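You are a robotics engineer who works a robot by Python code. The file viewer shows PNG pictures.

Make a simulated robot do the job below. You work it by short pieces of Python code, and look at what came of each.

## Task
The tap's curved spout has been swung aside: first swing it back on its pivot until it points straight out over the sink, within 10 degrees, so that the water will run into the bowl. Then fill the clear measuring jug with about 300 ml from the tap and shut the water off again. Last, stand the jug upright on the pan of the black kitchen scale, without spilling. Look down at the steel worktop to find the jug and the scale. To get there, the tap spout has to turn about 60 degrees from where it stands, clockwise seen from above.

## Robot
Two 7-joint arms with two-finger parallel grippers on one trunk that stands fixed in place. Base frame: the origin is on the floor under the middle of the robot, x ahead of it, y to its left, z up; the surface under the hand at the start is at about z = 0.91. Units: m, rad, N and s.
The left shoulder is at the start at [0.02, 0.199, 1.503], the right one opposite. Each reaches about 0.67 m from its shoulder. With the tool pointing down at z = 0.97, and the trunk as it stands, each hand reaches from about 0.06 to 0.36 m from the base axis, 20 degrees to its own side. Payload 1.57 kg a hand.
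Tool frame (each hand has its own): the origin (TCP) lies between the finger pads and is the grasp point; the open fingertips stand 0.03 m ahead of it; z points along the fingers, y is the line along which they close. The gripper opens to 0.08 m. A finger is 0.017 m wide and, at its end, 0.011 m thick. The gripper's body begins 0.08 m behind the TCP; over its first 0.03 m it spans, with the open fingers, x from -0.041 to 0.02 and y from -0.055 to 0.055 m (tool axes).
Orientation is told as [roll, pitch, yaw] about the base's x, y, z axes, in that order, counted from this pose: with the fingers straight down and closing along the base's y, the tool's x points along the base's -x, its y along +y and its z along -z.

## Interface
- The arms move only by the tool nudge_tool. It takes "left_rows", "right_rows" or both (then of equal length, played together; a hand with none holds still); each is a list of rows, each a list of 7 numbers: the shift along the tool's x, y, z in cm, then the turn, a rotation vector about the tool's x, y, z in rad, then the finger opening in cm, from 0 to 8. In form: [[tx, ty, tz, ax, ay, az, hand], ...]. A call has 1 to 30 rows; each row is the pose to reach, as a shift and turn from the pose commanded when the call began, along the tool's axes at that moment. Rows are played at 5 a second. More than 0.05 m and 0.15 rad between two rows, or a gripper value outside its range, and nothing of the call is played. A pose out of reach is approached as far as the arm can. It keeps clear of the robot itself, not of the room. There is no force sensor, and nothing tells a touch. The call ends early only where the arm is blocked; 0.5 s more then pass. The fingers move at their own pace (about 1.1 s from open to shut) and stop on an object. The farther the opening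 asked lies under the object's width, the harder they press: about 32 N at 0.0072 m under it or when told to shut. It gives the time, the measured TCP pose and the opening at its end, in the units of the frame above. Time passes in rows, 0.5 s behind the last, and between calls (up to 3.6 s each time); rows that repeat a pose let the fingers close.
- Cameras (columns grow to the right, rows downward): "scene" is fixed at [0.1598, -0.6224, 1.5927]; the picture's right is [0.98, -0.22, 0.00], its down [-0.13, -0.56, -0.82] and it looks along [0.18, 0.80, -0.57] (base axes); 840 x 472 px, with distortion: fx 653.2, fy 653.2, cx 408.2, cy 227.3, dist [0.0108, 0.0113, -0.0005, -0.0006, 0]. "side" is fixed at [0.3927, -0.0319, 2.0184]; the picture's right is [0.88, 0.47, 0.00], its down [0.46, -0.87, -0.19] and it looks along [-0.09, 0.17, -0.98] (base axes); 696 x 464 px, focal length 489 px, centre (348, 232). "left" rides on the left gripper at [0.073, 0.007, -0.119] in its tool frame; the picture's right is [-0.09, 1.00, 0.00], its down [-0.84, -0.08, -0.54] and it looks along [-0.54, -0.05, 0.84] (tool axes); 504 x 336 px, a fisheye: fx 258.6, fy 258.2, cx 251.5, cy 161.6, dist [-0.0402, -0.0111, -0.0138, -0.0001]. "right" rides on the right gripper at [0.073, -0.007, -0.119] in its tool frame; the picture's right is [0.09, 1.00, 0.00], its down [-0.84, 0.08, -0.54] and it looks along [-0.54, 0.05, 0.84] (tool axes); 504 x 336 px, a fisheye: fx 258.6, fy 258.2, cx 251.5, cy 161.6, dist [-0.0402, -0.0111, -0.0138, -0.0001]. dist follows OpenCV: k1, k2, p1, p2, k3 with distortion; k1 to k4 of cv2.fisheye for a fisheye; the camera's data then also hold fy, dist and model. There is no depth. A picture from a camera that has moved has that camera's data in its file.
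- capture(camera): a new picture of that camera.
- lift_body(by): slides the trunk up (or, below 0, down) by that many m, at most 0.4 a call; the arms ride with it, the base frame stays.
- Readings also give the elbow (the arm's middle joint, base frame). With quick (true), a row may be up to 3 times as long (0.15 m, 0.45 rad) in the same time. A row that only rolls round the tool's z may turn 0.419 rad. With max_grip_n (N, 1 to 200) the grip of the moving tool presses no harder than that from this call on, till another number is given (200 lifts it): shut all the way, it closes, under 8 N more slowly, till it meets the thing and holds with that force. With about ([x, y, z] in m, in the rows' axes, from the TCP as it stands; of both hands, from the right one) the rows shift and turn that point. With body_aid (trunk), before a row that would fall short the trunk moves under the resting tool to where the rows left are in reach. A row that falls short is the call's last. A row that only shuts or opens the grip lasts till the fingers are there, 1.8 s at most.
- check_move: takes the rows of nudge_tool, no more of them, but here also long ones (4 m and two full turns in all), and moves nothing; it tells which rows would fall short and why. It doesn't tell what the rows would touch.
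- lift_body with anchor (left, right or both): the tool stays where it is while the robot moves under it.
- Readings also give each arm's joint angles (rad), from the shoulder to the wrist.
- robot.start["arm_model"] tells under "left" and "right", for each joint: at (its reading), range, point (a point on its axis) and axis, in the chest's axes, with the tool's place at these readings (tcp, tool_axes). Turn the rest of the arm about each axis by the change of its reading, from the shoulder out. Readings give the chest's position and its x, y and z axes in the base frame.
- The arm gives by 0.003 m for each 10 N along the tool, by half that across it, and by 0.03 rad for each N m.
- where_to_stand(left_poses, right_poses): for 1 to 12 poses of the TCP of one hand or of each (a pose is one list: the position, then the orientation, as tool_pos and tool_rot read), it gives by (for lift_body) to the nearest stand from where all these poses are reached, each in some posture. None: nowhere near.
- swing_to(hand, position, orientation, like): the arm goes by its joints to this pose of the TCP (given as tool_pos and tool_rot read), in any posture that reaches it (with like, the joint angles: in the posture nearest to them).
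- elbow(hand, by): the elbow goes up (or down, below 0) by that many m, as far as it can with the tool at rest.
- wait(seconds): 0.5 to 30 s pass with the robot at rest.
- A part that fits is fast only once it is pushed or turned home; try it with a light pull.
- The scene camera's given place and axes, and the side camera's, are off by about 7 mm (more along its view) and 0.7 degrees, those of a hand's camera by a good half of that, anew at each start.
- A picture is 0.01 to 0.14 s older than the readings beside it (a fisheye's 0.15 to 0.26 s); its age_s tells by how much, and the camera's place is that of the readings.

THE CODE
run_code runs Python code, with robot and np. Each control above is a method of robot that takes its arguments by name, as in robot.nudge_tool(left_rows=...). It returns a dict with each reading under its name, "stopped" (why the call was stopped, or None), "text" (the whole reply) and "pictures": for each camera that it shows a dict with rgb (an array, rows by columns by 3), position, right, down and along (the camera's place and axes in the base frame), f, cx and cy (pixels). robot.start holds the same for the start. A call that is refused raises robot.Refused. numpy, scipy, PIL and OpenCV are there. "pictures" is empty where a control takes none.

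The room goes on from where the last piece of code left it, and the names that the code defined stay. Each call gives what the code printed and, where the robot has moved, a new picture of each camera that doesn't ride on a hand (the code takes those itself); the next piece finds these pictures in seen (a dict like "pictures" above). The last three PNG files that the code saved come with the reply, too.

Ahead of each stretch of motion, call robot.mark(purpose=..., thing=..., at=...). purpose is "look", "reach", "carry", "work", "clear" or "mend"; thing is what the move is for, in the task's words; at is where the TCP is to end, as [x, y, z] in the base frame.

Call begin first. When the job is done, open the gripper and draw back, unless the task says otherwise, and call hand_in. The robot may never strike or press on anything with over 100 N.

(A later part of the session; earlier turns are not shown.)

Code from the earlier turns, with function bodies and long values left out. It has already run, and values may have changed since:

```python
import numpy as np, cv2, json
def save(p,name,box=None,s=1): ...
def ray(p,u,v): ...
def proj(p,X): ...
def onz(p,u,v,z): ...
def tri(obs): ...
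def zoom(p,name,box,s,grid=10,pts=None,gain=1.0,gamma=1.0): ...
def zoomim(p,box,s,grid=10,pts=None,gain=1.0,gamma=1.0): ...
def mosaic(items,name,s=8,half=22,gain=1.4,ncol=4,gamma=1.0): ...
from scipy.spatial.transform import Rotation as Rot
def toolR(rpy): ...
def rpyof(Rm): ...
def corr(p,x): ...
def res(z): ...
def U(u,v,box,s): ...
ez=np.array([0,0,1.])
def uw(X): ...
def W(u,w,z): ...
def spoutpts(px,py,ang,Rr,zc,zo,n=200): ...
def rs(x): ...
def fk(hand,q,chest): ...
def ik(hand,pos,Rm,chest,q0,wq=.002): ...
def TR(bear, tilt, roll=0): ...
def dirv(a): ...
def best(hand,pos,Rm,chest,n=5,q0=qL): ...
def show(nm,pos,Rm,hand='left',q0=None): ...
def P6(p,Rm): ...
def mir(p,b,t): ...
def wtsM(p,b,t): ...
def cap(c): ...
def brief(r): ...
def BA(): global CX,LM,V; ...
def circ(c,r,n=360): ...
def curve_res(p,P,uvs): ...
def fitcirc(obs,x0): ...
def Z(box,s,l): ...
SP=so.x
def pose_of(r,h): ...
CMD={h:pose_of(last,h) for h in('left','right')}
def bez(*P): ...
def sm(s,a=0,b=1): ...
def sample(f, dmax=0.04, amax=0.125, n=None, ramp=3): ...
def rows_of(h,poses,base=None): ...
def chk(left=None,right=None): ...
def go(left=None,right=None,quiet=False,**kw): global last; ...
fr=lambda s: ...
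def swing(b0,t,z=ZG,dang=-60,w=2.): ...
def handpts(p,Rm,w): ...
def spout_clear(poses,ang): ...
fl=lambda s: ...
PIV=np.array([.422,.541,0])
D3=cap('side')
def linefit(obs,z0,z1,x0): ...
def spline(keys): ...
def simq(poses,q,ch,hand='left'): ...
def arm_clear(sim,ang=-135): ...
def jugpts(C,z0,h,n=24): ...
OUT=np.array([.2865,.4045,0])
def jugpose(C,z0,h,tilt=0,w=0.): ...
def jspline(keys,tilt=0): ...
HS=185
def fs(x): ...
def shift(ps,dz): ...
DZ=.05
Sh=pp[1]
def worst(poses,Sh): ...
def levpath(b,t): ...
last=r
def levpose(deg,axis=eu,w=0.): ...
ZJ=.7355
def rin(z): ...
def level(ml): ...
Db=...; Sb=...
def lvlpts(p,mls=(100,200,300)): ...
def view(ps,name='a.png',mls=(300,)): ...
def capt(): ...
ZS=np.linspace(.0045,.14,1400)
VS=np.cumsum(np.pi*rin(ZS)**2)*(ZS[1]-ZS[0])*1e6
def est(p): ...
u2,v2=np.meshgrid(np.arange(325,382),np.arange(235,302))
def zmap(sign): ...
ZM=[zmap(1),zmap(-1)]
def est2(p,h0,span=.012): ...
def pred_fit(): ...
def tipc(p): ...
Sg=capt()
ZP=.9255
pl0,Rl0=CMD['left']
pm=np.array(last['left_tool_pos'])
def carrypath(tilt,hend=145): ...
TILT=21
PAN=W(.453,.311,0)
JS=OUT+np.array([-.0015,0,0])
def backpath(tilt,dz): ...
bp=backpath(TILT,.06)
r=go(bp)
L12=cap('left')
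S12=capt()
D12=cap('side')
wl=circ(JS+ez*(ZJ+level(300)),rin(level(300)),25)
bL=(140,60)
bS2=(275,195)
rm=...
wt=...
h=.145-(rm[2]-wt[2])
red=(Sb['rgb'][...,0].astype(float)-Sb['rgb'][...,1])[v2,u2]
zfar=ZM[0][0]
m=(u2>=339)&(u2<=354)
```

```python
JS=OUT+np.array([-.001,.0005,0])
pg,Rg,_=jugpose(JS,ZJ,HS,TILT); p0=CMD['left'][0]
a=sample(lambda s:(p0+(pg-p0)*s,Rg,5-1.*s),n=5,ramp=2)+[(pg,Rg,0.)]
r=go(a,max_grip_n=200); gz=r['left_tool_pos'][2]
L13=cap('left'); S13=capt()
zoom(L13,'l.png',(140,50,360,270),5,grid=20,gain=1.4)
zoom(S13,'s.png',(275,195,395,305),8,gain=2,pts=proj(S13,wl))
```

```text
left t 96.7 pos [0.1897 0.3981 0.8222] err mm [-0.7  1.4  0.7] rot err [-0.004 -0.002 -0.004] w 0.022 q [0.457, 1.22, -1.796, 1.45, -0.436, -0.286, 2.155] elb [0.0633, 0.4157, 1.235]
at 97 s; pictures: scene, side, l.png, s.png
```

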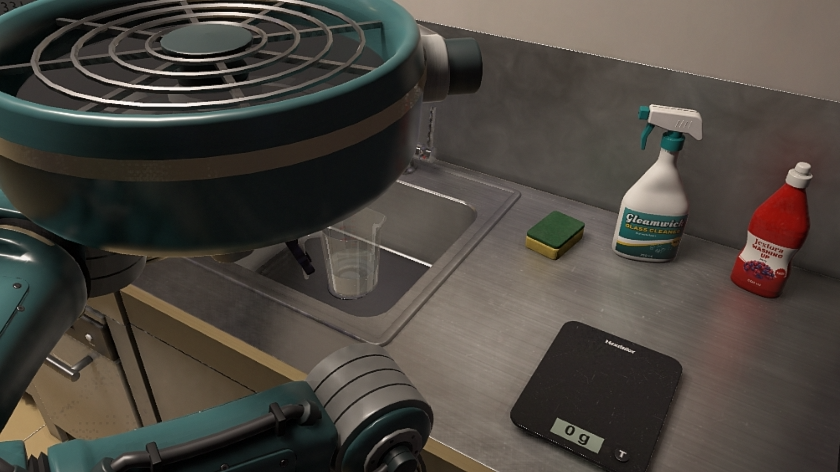

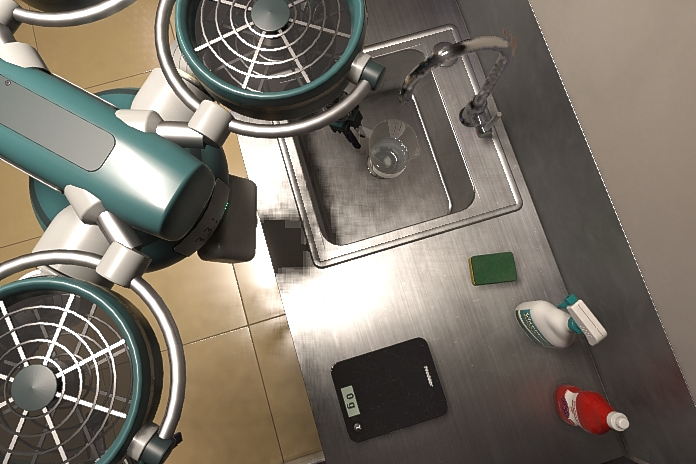

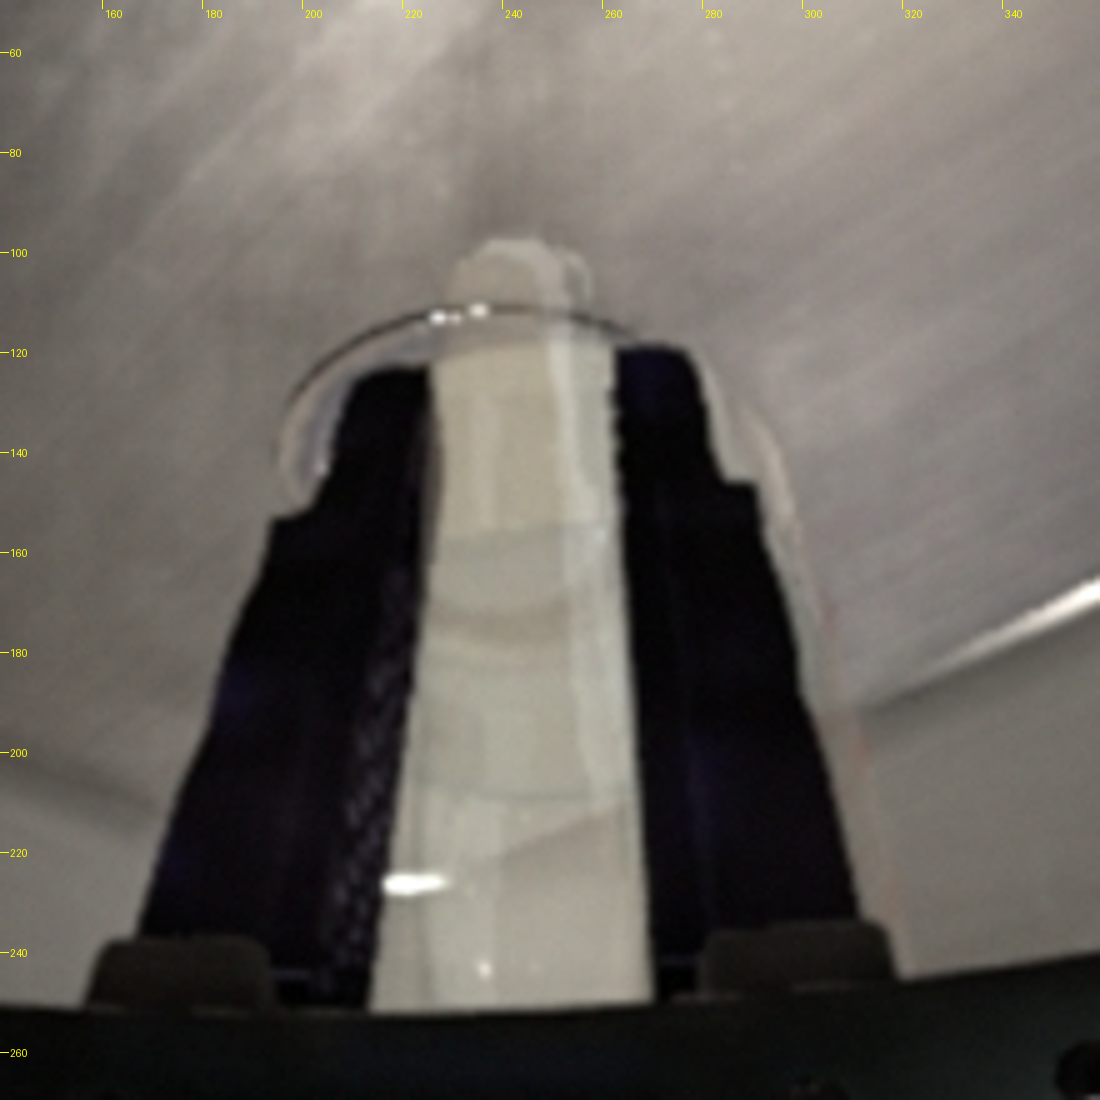

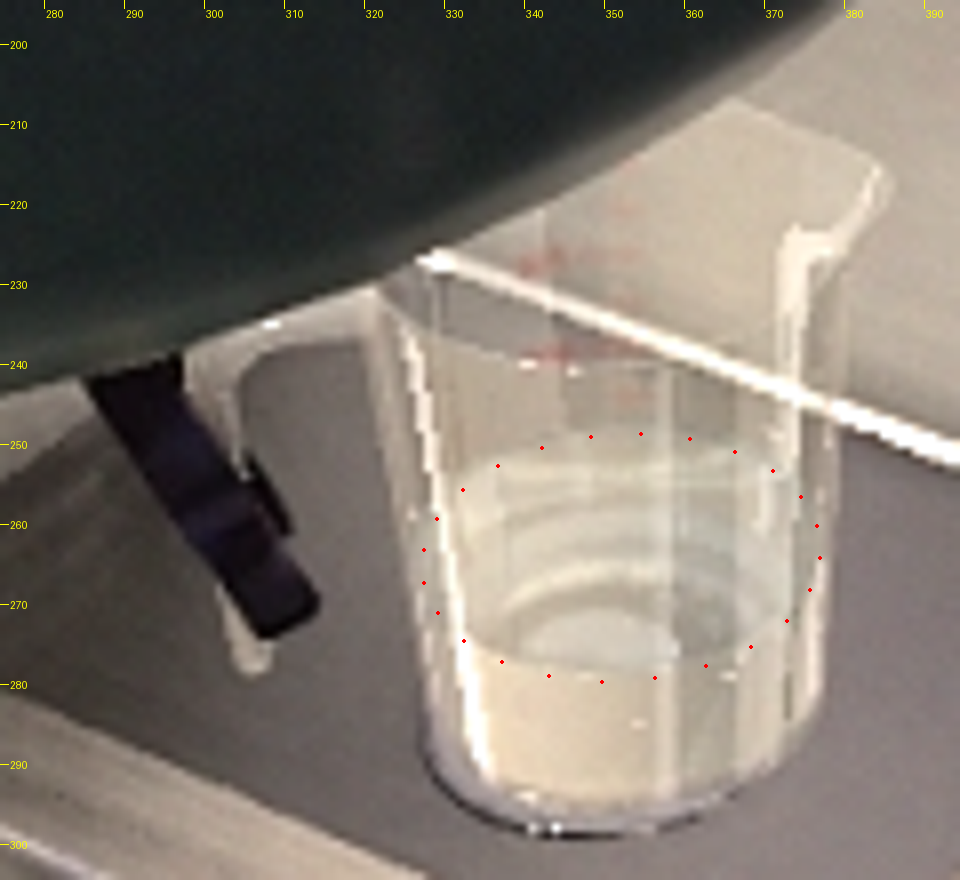

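```python
robot.mark(purpose='carry',thing='measuring jug',at=[float(x) for x in jugpose(PAN,ZP,145,TILT)[0]])
lift=[jugpose(JS,ZJ+dz,HS,TILT) for dz in(.005,.016,.029,.04)]
r=go(lift)
L14=cap('left'); S14=capt()
mosaic([(L13,245,160),(L14,245,160)],'l.png',half=85,s=4,gain=1.4,ncol=2)
zoom(S14,'s.png',(275,195,395,305),8,gain=2,pts=proj(S14,jugpts(JS,ZJ+.04,HS)))
```

```text
left t 98.1 pos [0.1862 0.3986 0.8621] err mm [-4.2  1.9  0.6] rot err [-0.001  0.012 -0.002] w 0.022 q [0.63, 1.381, -1.918, 1.677, -0.192, -0.328, 1.899] elb [0.0559, 0.4263, 1.2711]
at 98 s; pictures: scene, side, l.png, s.png
```

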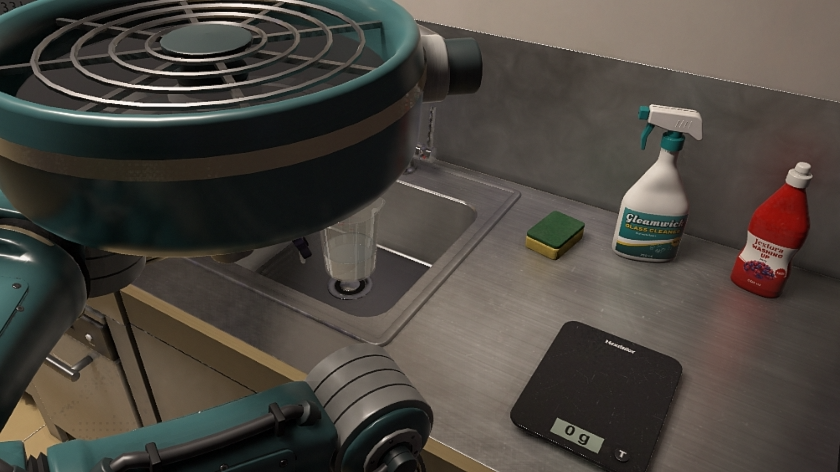

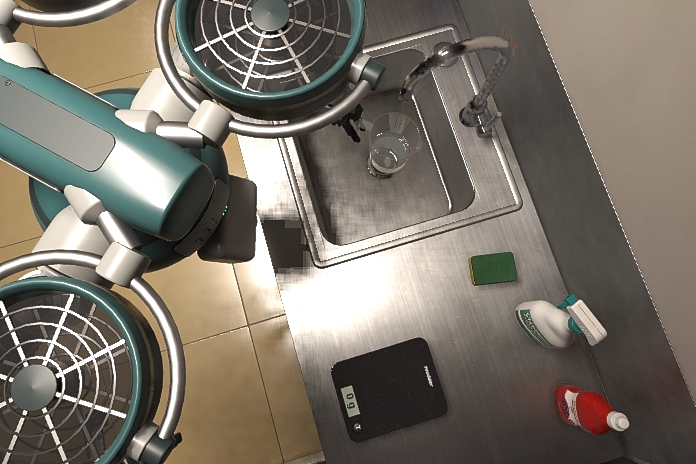

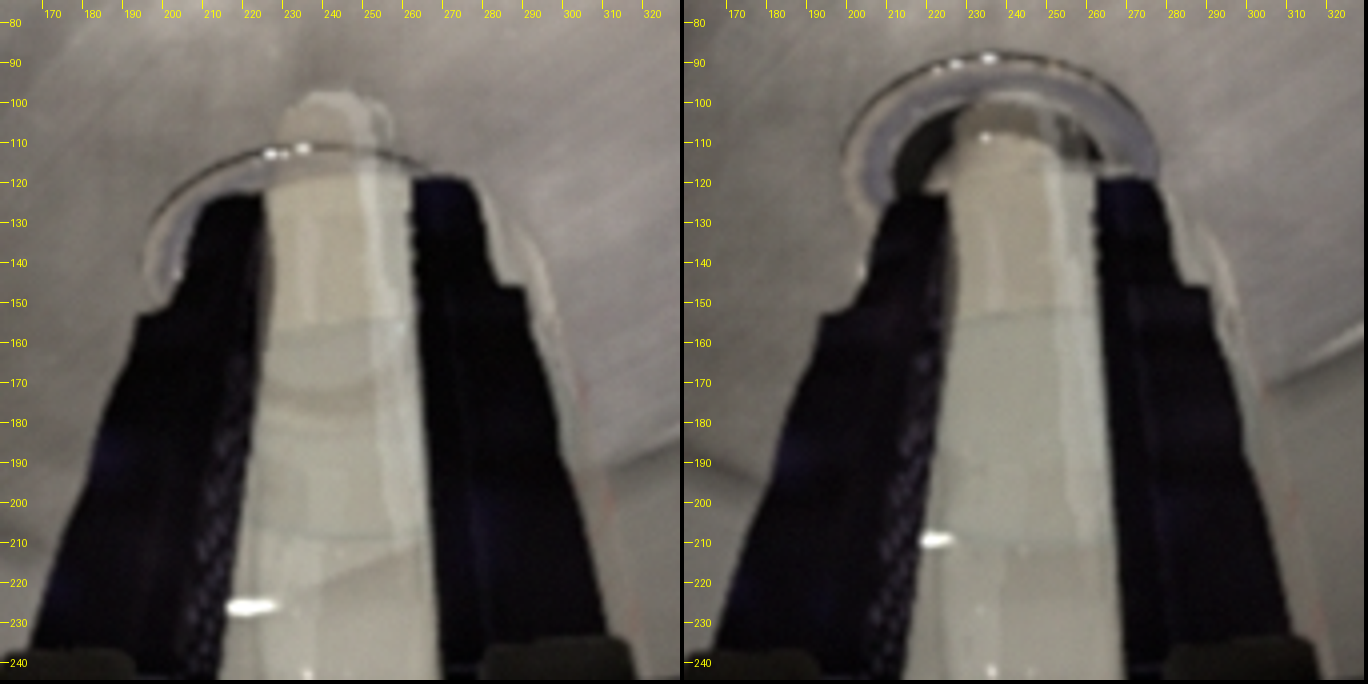

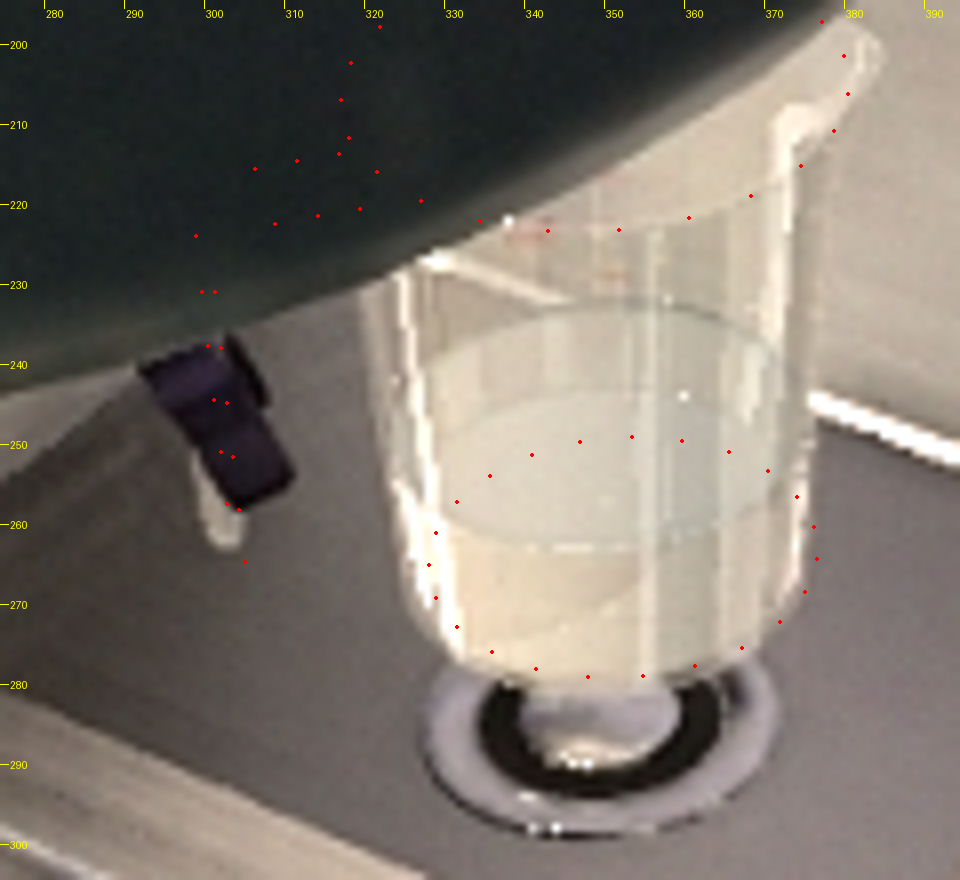

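```python
ks=[[JS[0],JS[1],ZJ+.04,HS],[*W(-.04,.45,0)[:2],.88,179],[*W(.045,.44,0)[:2],.947,169],[*W(.25,.41,0)[:2],.962,153],[*W(.42,.33,0)[:2],.96,146],[PAN[0],PAN[1],ZP+.016,145]]
cp=sample(jspline(ks,TILT+.7),dmax=.03,amax=.1,ramp=3); print(len(cp),spout_clear(cp,-135))
txt=robot.check_move(left_rows=rows_of('left',cp+[jugpose(PAN,ZP-.004,145,TILT+.7)]))['text']; print(txt)
if 'every row is in reach' in txt:
    r=go(cp)
    L15=cap('left'); S15=capt(); D15=cap('side')
    mosaic([(L13,245,160),(L15,245,160)],'l.png',half=85,s=4,gain=1.4,ncol=2)
    zoom(S15,'s.png',(490,190,720,472),4,gain=1.8,grid=20,pts=proj(S15,jugpts(PAN,ZP+.016,145)))
    zoom(D15,'d.png',(310,300,470,460),6,gain=1.6,grid=20,pts=proj(D15,jugpts(PAN,ZP+.016,145)))
```

```text
24 [0.124 0.118 0.11  0.101 0.087 0.07  0.051 0.042 0.05  0.064 0.075 0.09  0.112 0.126 0.141 0.163 0.187 0.213 0.24  0.268 0.296 0.32  0.333 0.34 ]
every row is in reach
left t 103.5 pos [ 0.4597 -0.0445  1.0275] err mm [-2.3  1.1  0. ] rot err [ 0.013 -0.003  0.001] w 0.022 q [1.215, -0.066, -1.401, 0.874, 1.038, -1.136, 0.351] elb [0.2432, 0.1561, 1.2498]
at 104 s; pictures: scene, side, l.png, s.png, d.png
```

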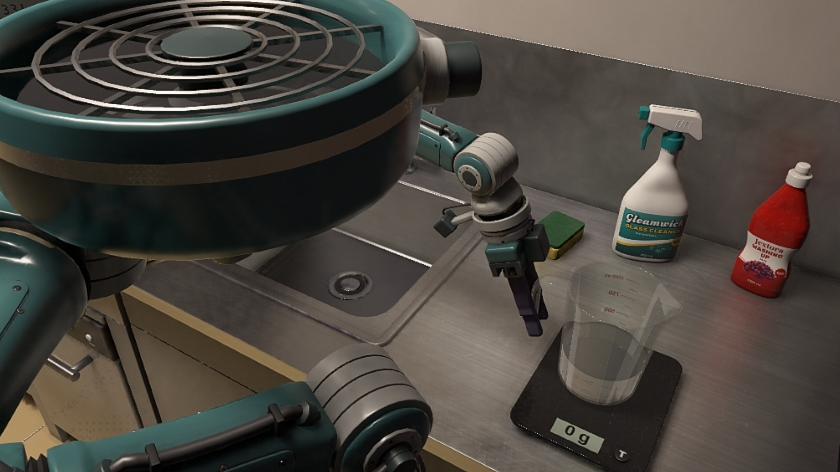

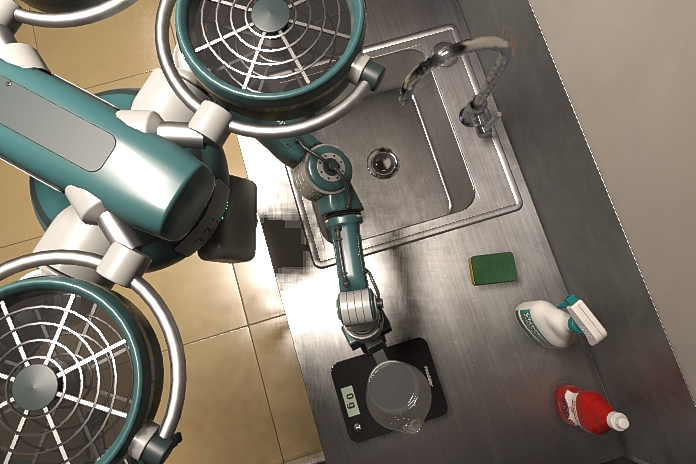

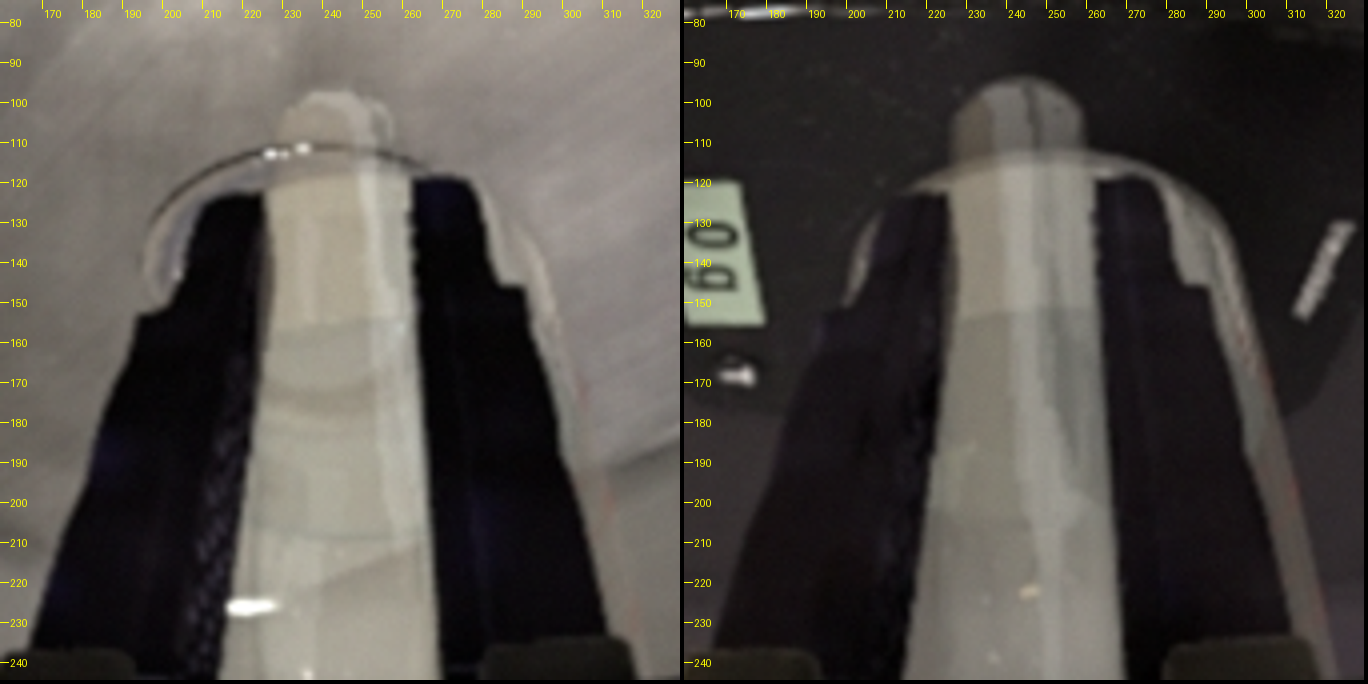

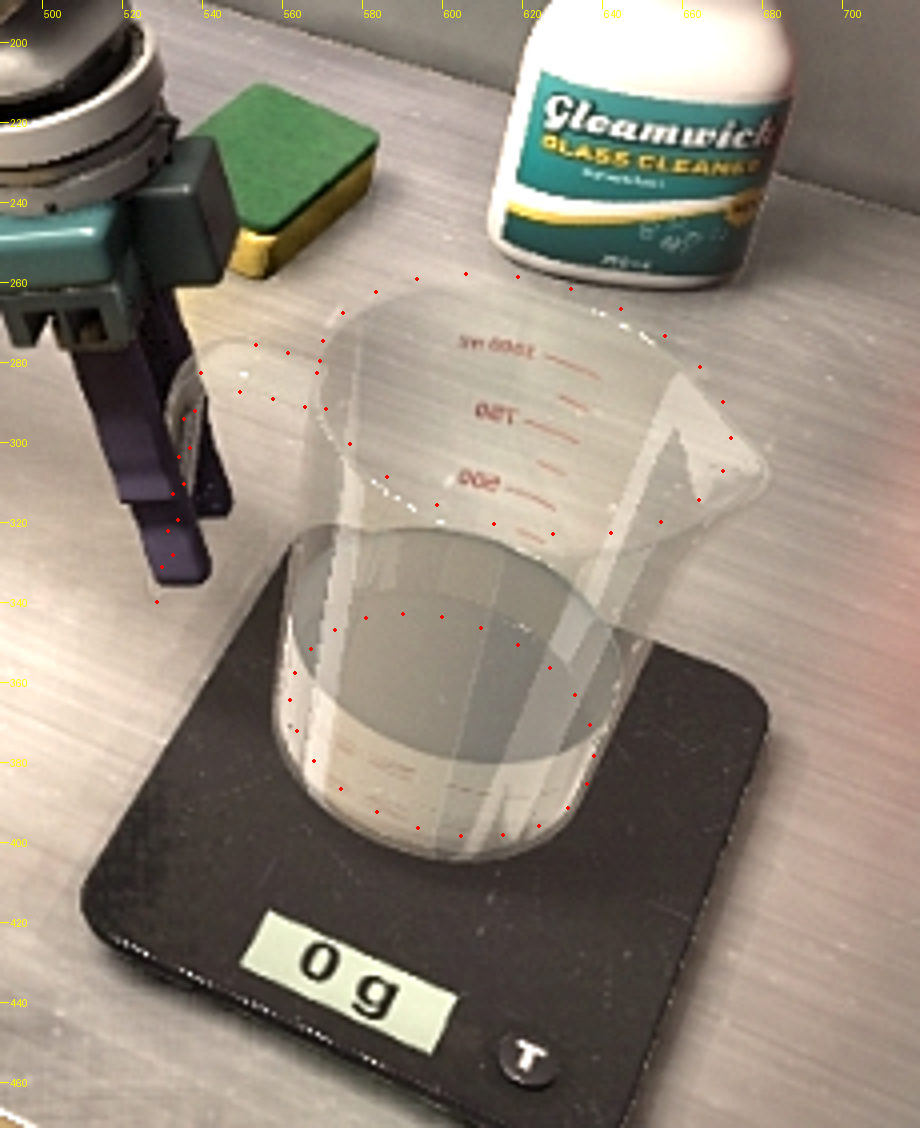

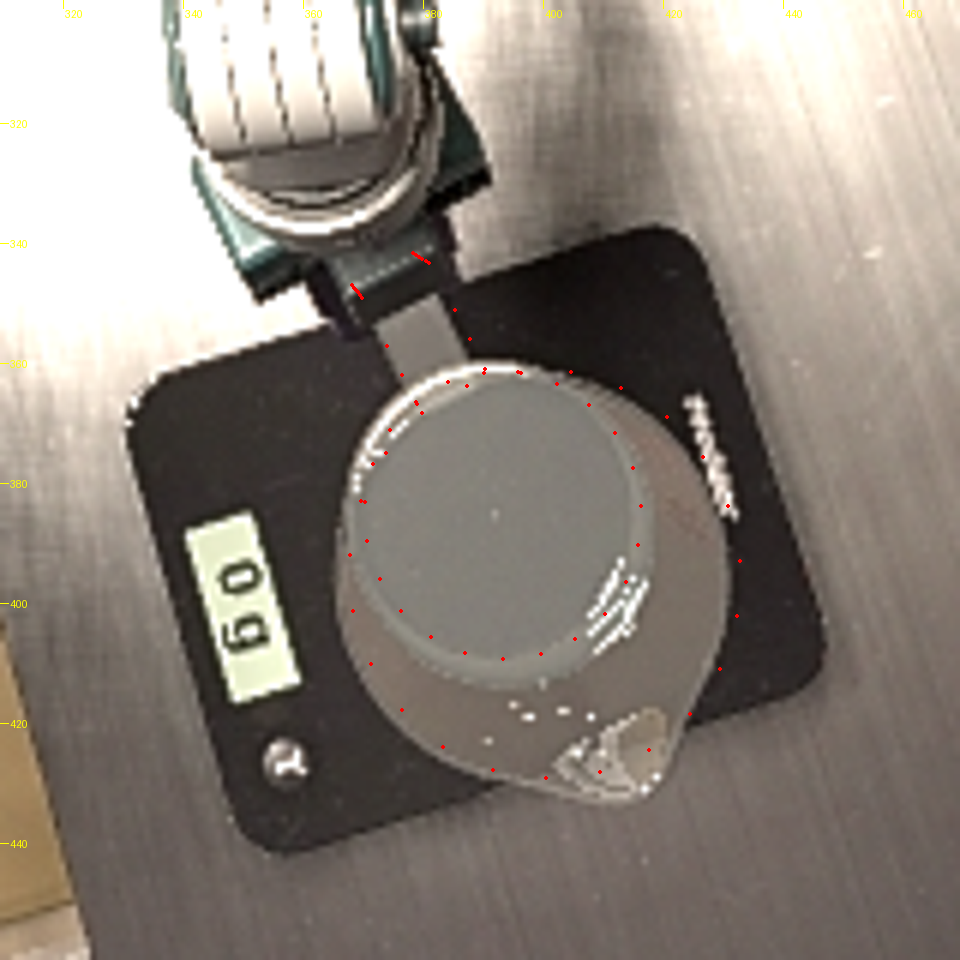

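```python
a=[jugpose(PAN,ZP+dz,145,TILT+t) for dz,t in((.011,1.1),(.006,1.5),(.003,1.5),(.001,1.5),(0,1.5))]
r=go(a)
S16=capt(); L16=cap('left')
zoom(S16,'s.png',(490,190,720,472),4,gain=1.8,grid=20,pts=proj(S16,jugpts(PAN,ZP,145)))
```

```text
left t 105.6 pos [ 0.4605 -0.0455  1.0131] err mm [-1.5  0.1  1.6] rot err [ 0.002  0.003 -0.   ] w 0.022 q [1.18, -0.079, -1.4, 0.822, 1.03, -1.077, 0.319] elb [0.2415, 0.1543, 1.2443]
at 106 s; pictures: scene, side, s.png
```

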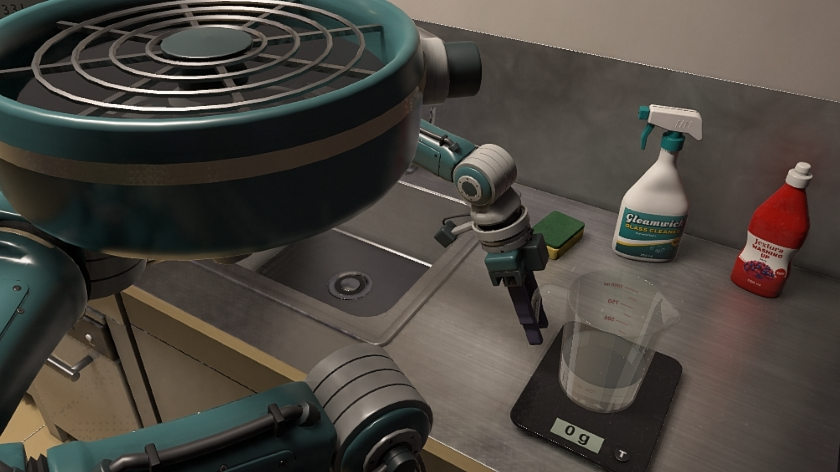

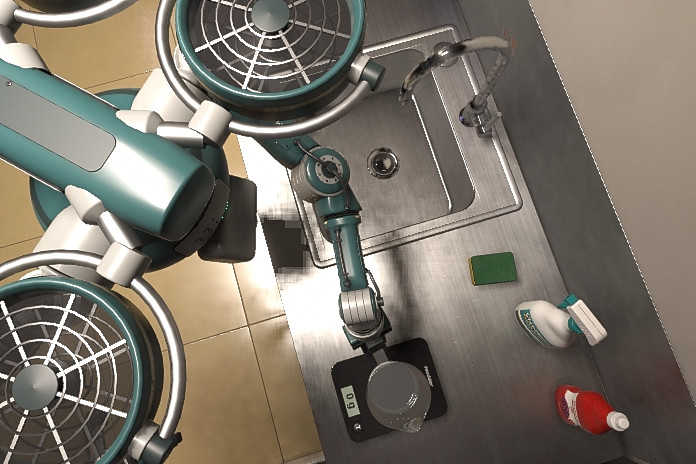

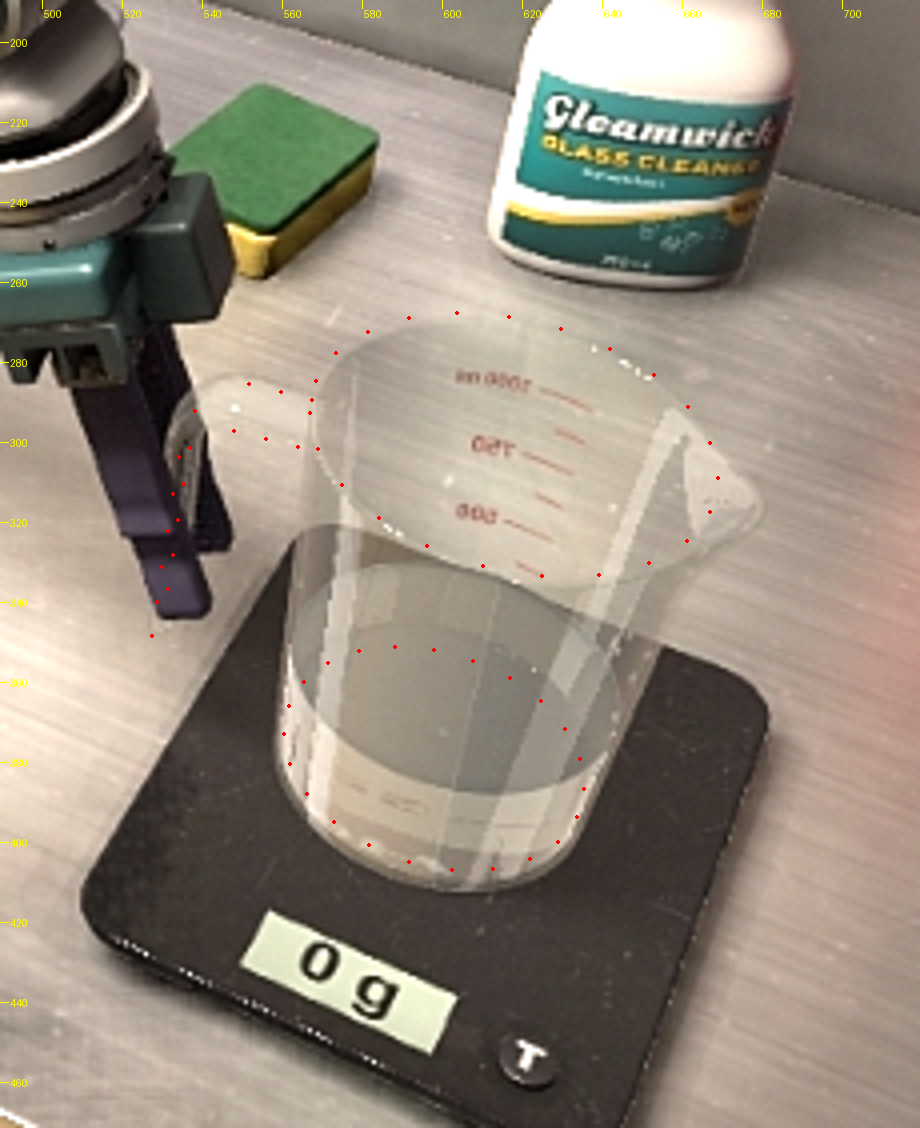

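```python
r=go([jugpose(PAN,ZP+dz,145,TILT+1.5) for dz in(-.002,-.0035)])
S17=capt()
zoom(S17,'s.png',(490,190,720,472),4,gain=1.8,grid=20,pts=proj(S17,jugpts(PAN,ZP,145)))
```

```text
left t 106.3 pos [ 0.4621 -0.0464  1.0106] err mm [ 0.1 -0.8  2.6] rot err [-0.002 -0.004  0.001] w 0.022 q [1.175, -0.075, -1.398, 0.824, 1.025, -1.066, 0.319] elb [0.2411, 0.1546, 1.2439]
at 106 s; pictures: scene, side, s.png
```

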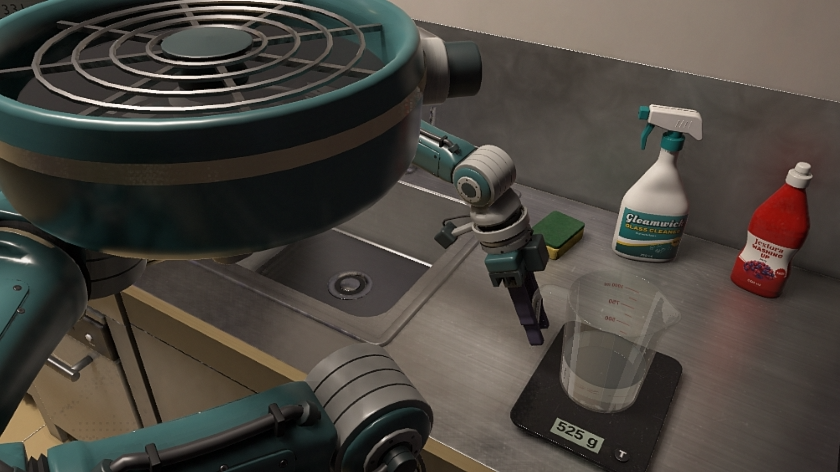

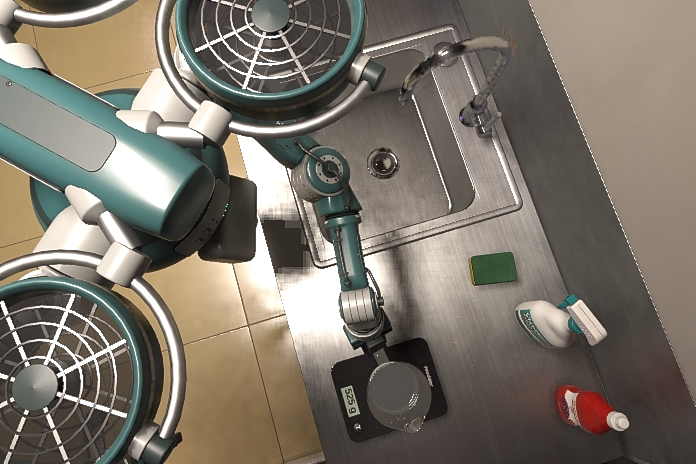

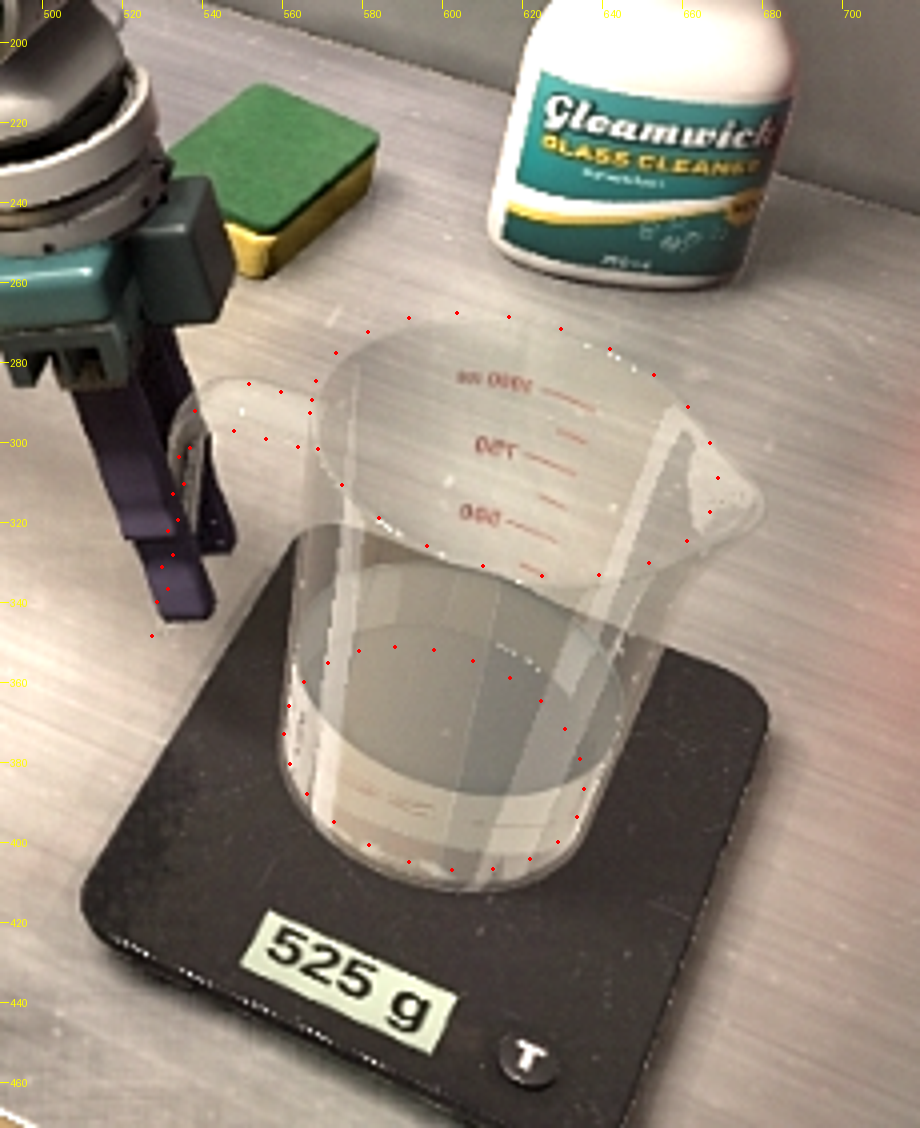

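```python
p0,R0=CMD['left']; pe=p0+.11*dirv(130)+ez*.085
bz=bez(p0,p0+.04*dirv(145)+ez*.035,pe)
aw=sample(lambda s:(bz(s),R0,5+3*sm(s,.3,1)),dmax=.035,ramp=2)
txt=robot.check_move(left_rows=rows_of('left',aw))['text']; print(txt)
robot.mark(purpose='clear',thing='measuring jug',at=[float(x) for x in pe])
r=go([(p0,R0,5.)])
if 'every row is in reach' in txt and r['left_width']>.045:
    r=go(aw)
S18=capt(); D18=cap('side'); L18=cap('left')
zoom(S18,'s.png',(510,255,700,460),6,gain=1.7,grid=10)
zoom(D18,'d.png',(360,20,540,200),6,gain=1.3,pts=proj(D18,spoutpts(PIV[0],PIV[1],np.radians(-135),SP[3],SP[4],1.112,n=10)))
zoom(L18,'l.png',(140,20,360,260),4,gain=1.6,grid=20)
print(tipc(D18),tipc(D3))
```

```text
every row is in reach
left t 107.8 pos [ 0.4612 -0.0455  1.0086] err mm [-0.8  0.1  0.6] rot err [-0.002 -0.004  0.001] w 0.0496 q [1.169, -0.072, -1.401, 0.831, 1.019, -1.065, 0.326] elb [0.2403, 0.1582, 1.2427]
left t 109.4 pos [0.39   0.0383 1.0925] err mm [-1.3 -0.3 -0.5] rot err [-0.004 -0.001  0.005] w 0.0801 q [1.241, 0.478, -1.351, 1.794, 1.058, -1.381, 0.667] elb [0.2339, 0.286, 1.2661]
(np.float64(498.1523178807947), np.float64(112.84105960264901)) (np.float64(498.2566037735849), np.float64(112.98113207547169))
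at 109 s; pictures: scene, side, s.png, d.png, l.png
```

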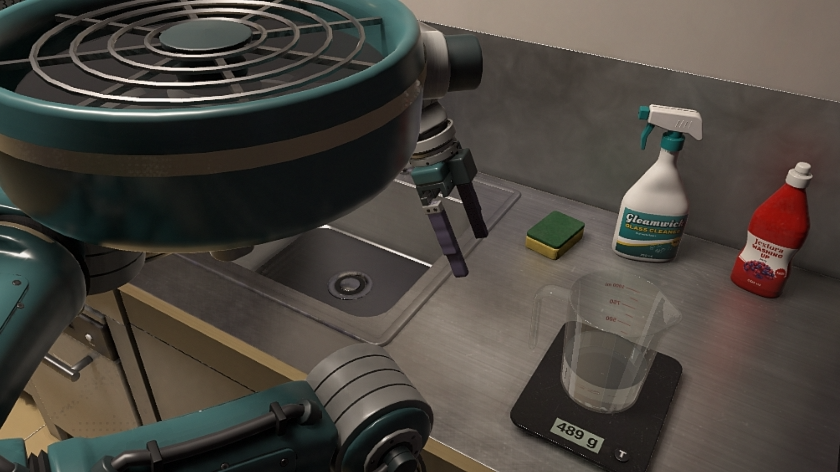

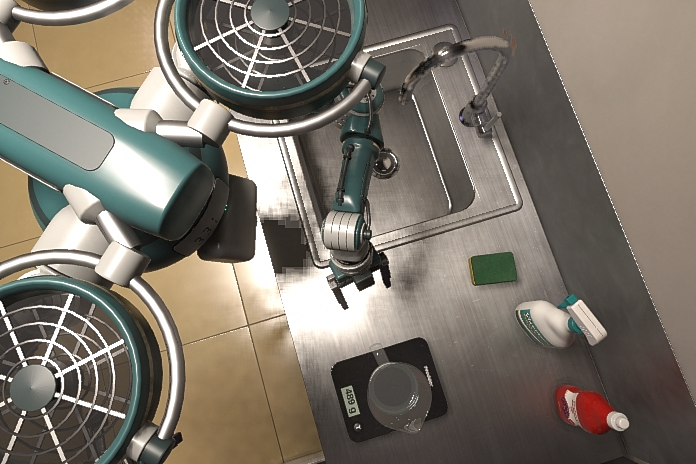

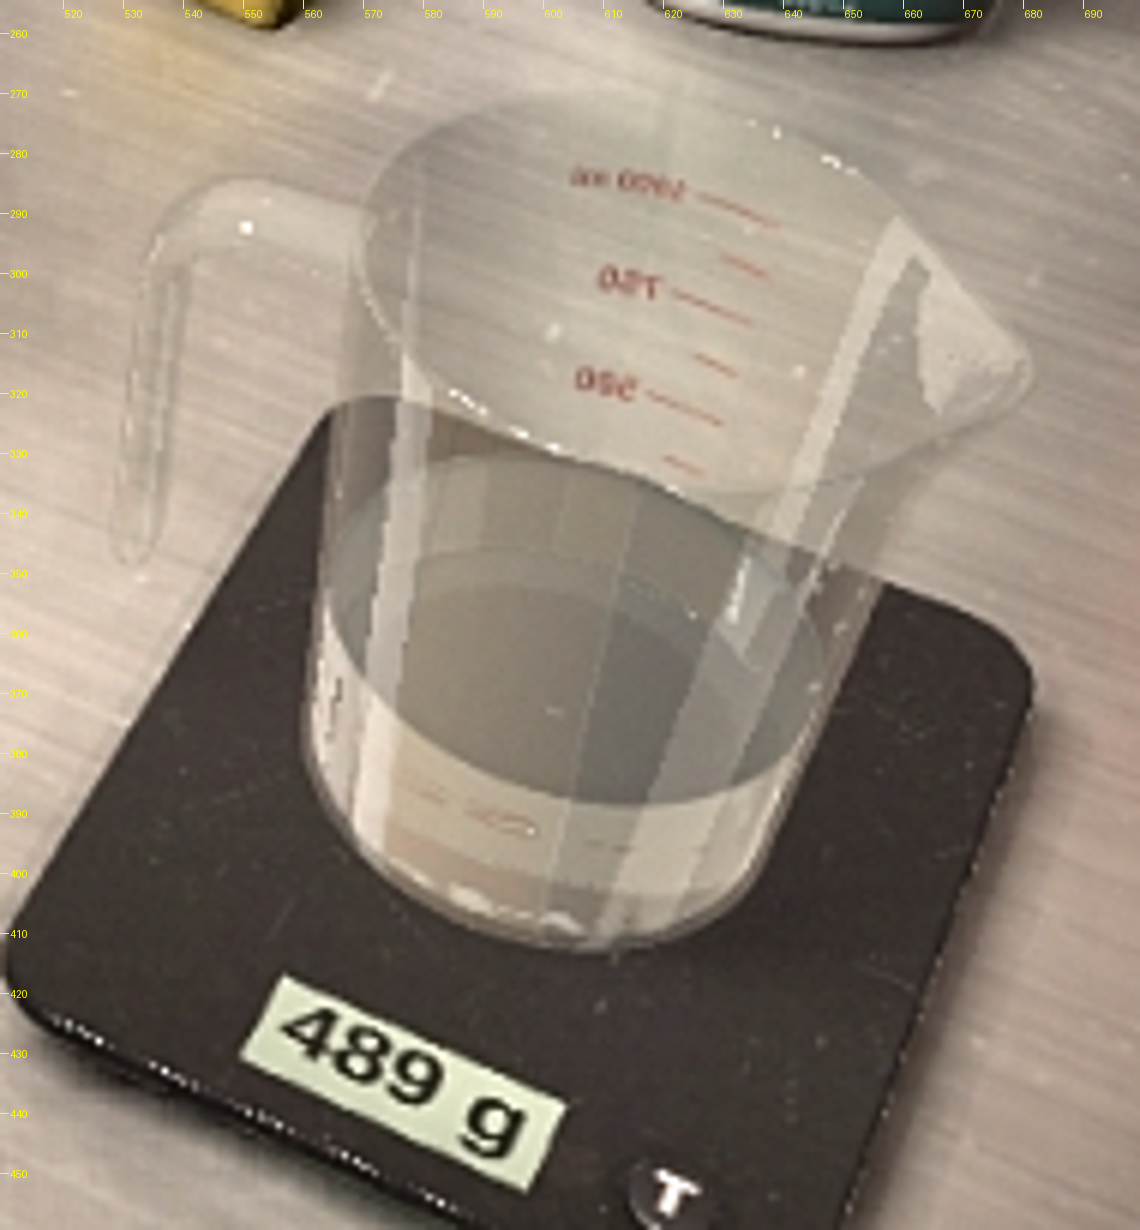

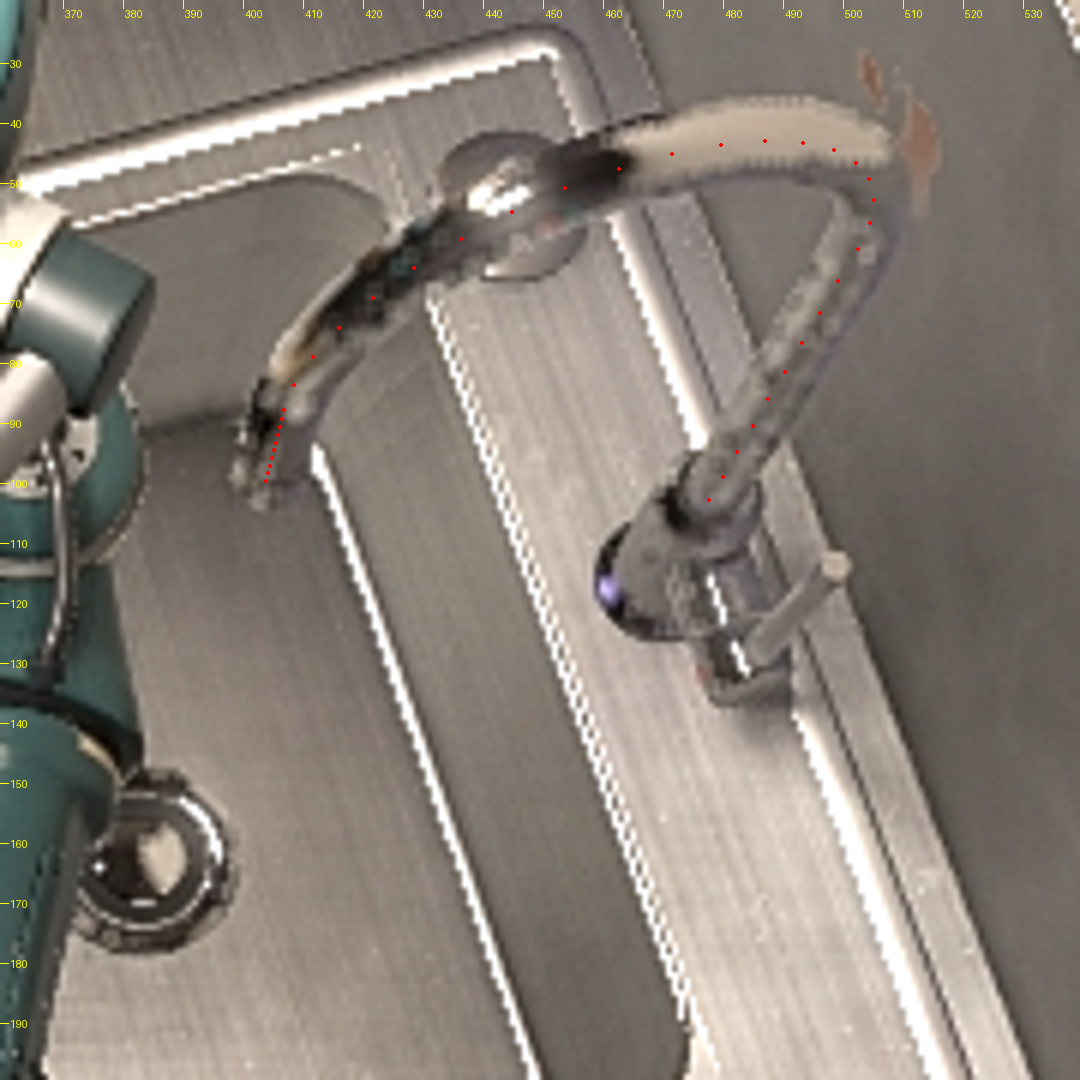

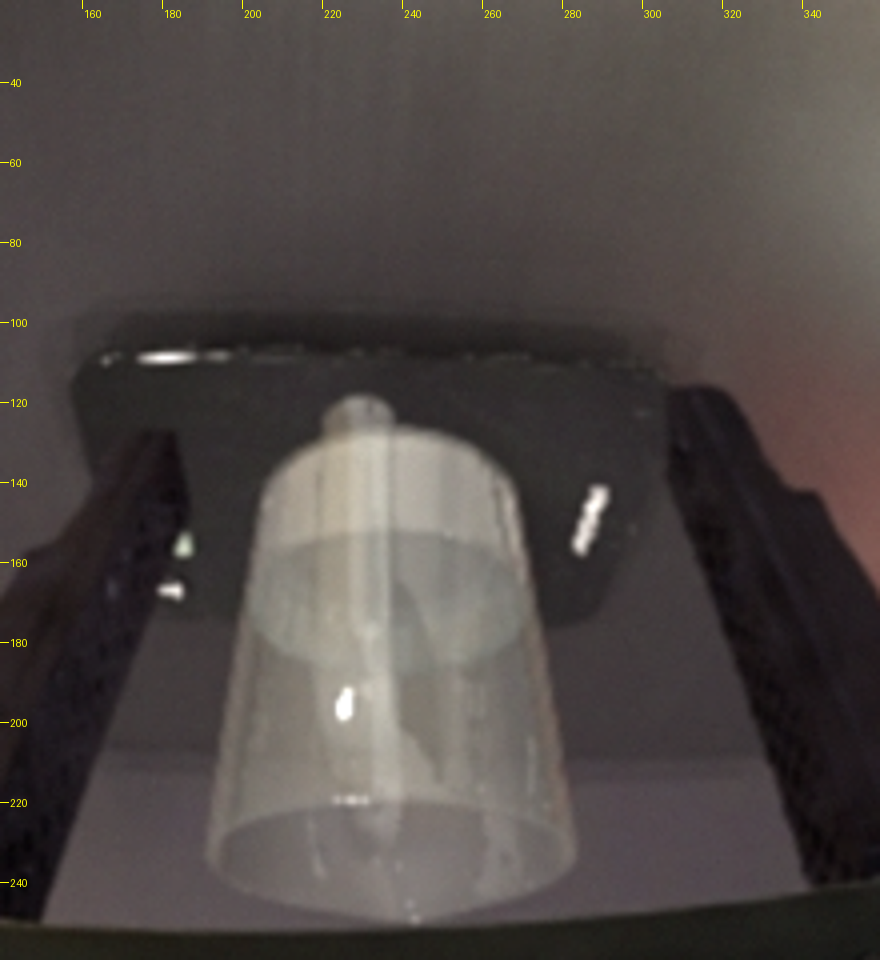

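```python
bs=(510,255); bl_=(140,20)
wt=fitcirc([(S18,Z(bs,6,[(330,600),(400,715),(520,785),(650,805),(770,775),(822,680),(510,455),(430,466),(355,520)])),(L18,Z(bl_,4,[(390,528),(300,540),(480,543),(250,600),(530,590),(390,672),(300,660),(480,660)]))],[.54,-.1,.972,.05])
C=wt[:2]
def zwall(p,u,v):
    o,d=ray(p,u,v); z=.06
    for i in range(6):
        rr=rin(z)+.002; q=o[:2]-C; A=d[:2]@d[:2]; B=d[:2]@q; t=(-B+np.sqrt(B*B-A*(q@q-rr*rr)))/A; z=o[2]+t*d[2]-ZP
    return z
tk={1000:(738,210),875:(745,266),750:(712,308),625:(715,365),500:(685,408),375:(683,465)}
zs_=[zwall(S18,*U(*uv,bs,6)) for uv in tk.values()]; print(np.round(zs_,4),[round(level(m),4) for m in tk])
off=np.mean([z-level(m) for z,m in zip(zs_,tk)][3:]); print('offset',off,'water',wt[2]-ZP,'ml by ticks',np.interp(wt[2]-ZP-off,ZS,VS),'by shape',np.interp(wt[2]-ZP,ZS,VS),'centre uw',uw([*C,0]))
S19=capt(); zoom(S19,'s.png',(250,200,450,340),5,gain=2,grid=20)
```

```text
[ 0.5422 -0.1028  0.97    0.0516] [-0.   0.7  0.5  0.5 -0.5  0.2  0.3 -0.1  0.4  0.5 -1.1 -0.1 -0.8 -0.4  1.1 -0.5 -0.3]
[0.1209 0.1082 0.0945 0.0807 0.0666 0.0518] [0.1246, 0.1118, 0.0984, 0.0845, 0.07, 0.0548]
offset -0.0034037412621153035 water 0.044510203542304394 ml by ticks 319.9070452156902 by shape 293.2348847607459 centre uw [0.4561 0.3107 0.    ]
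at 109 s; pictures: s.png
```

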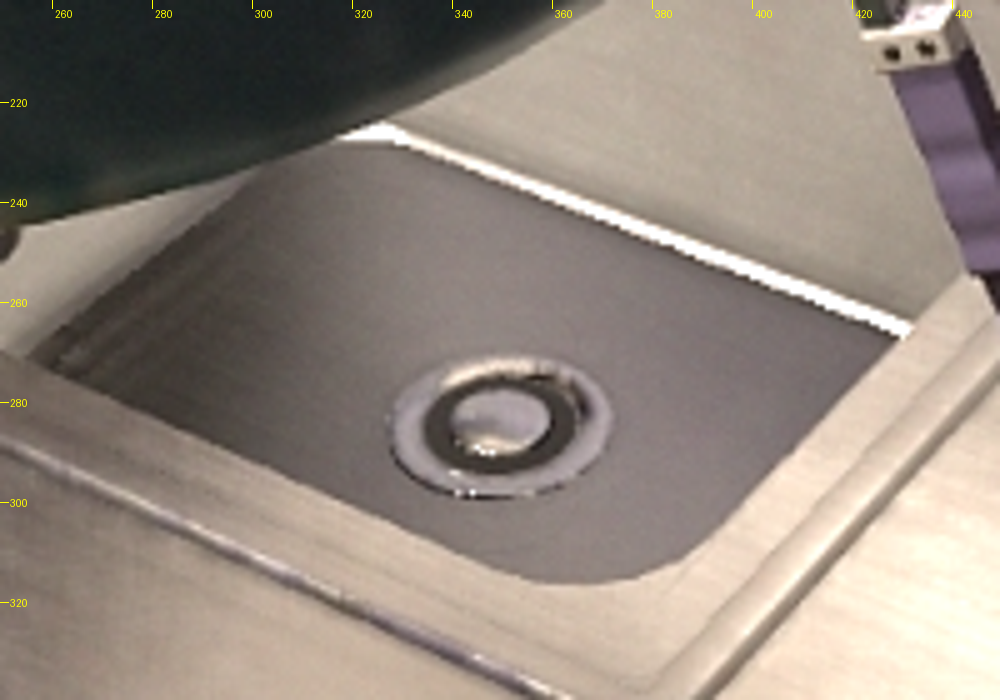

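Request:
hand_in()

```text
Handed in.
```

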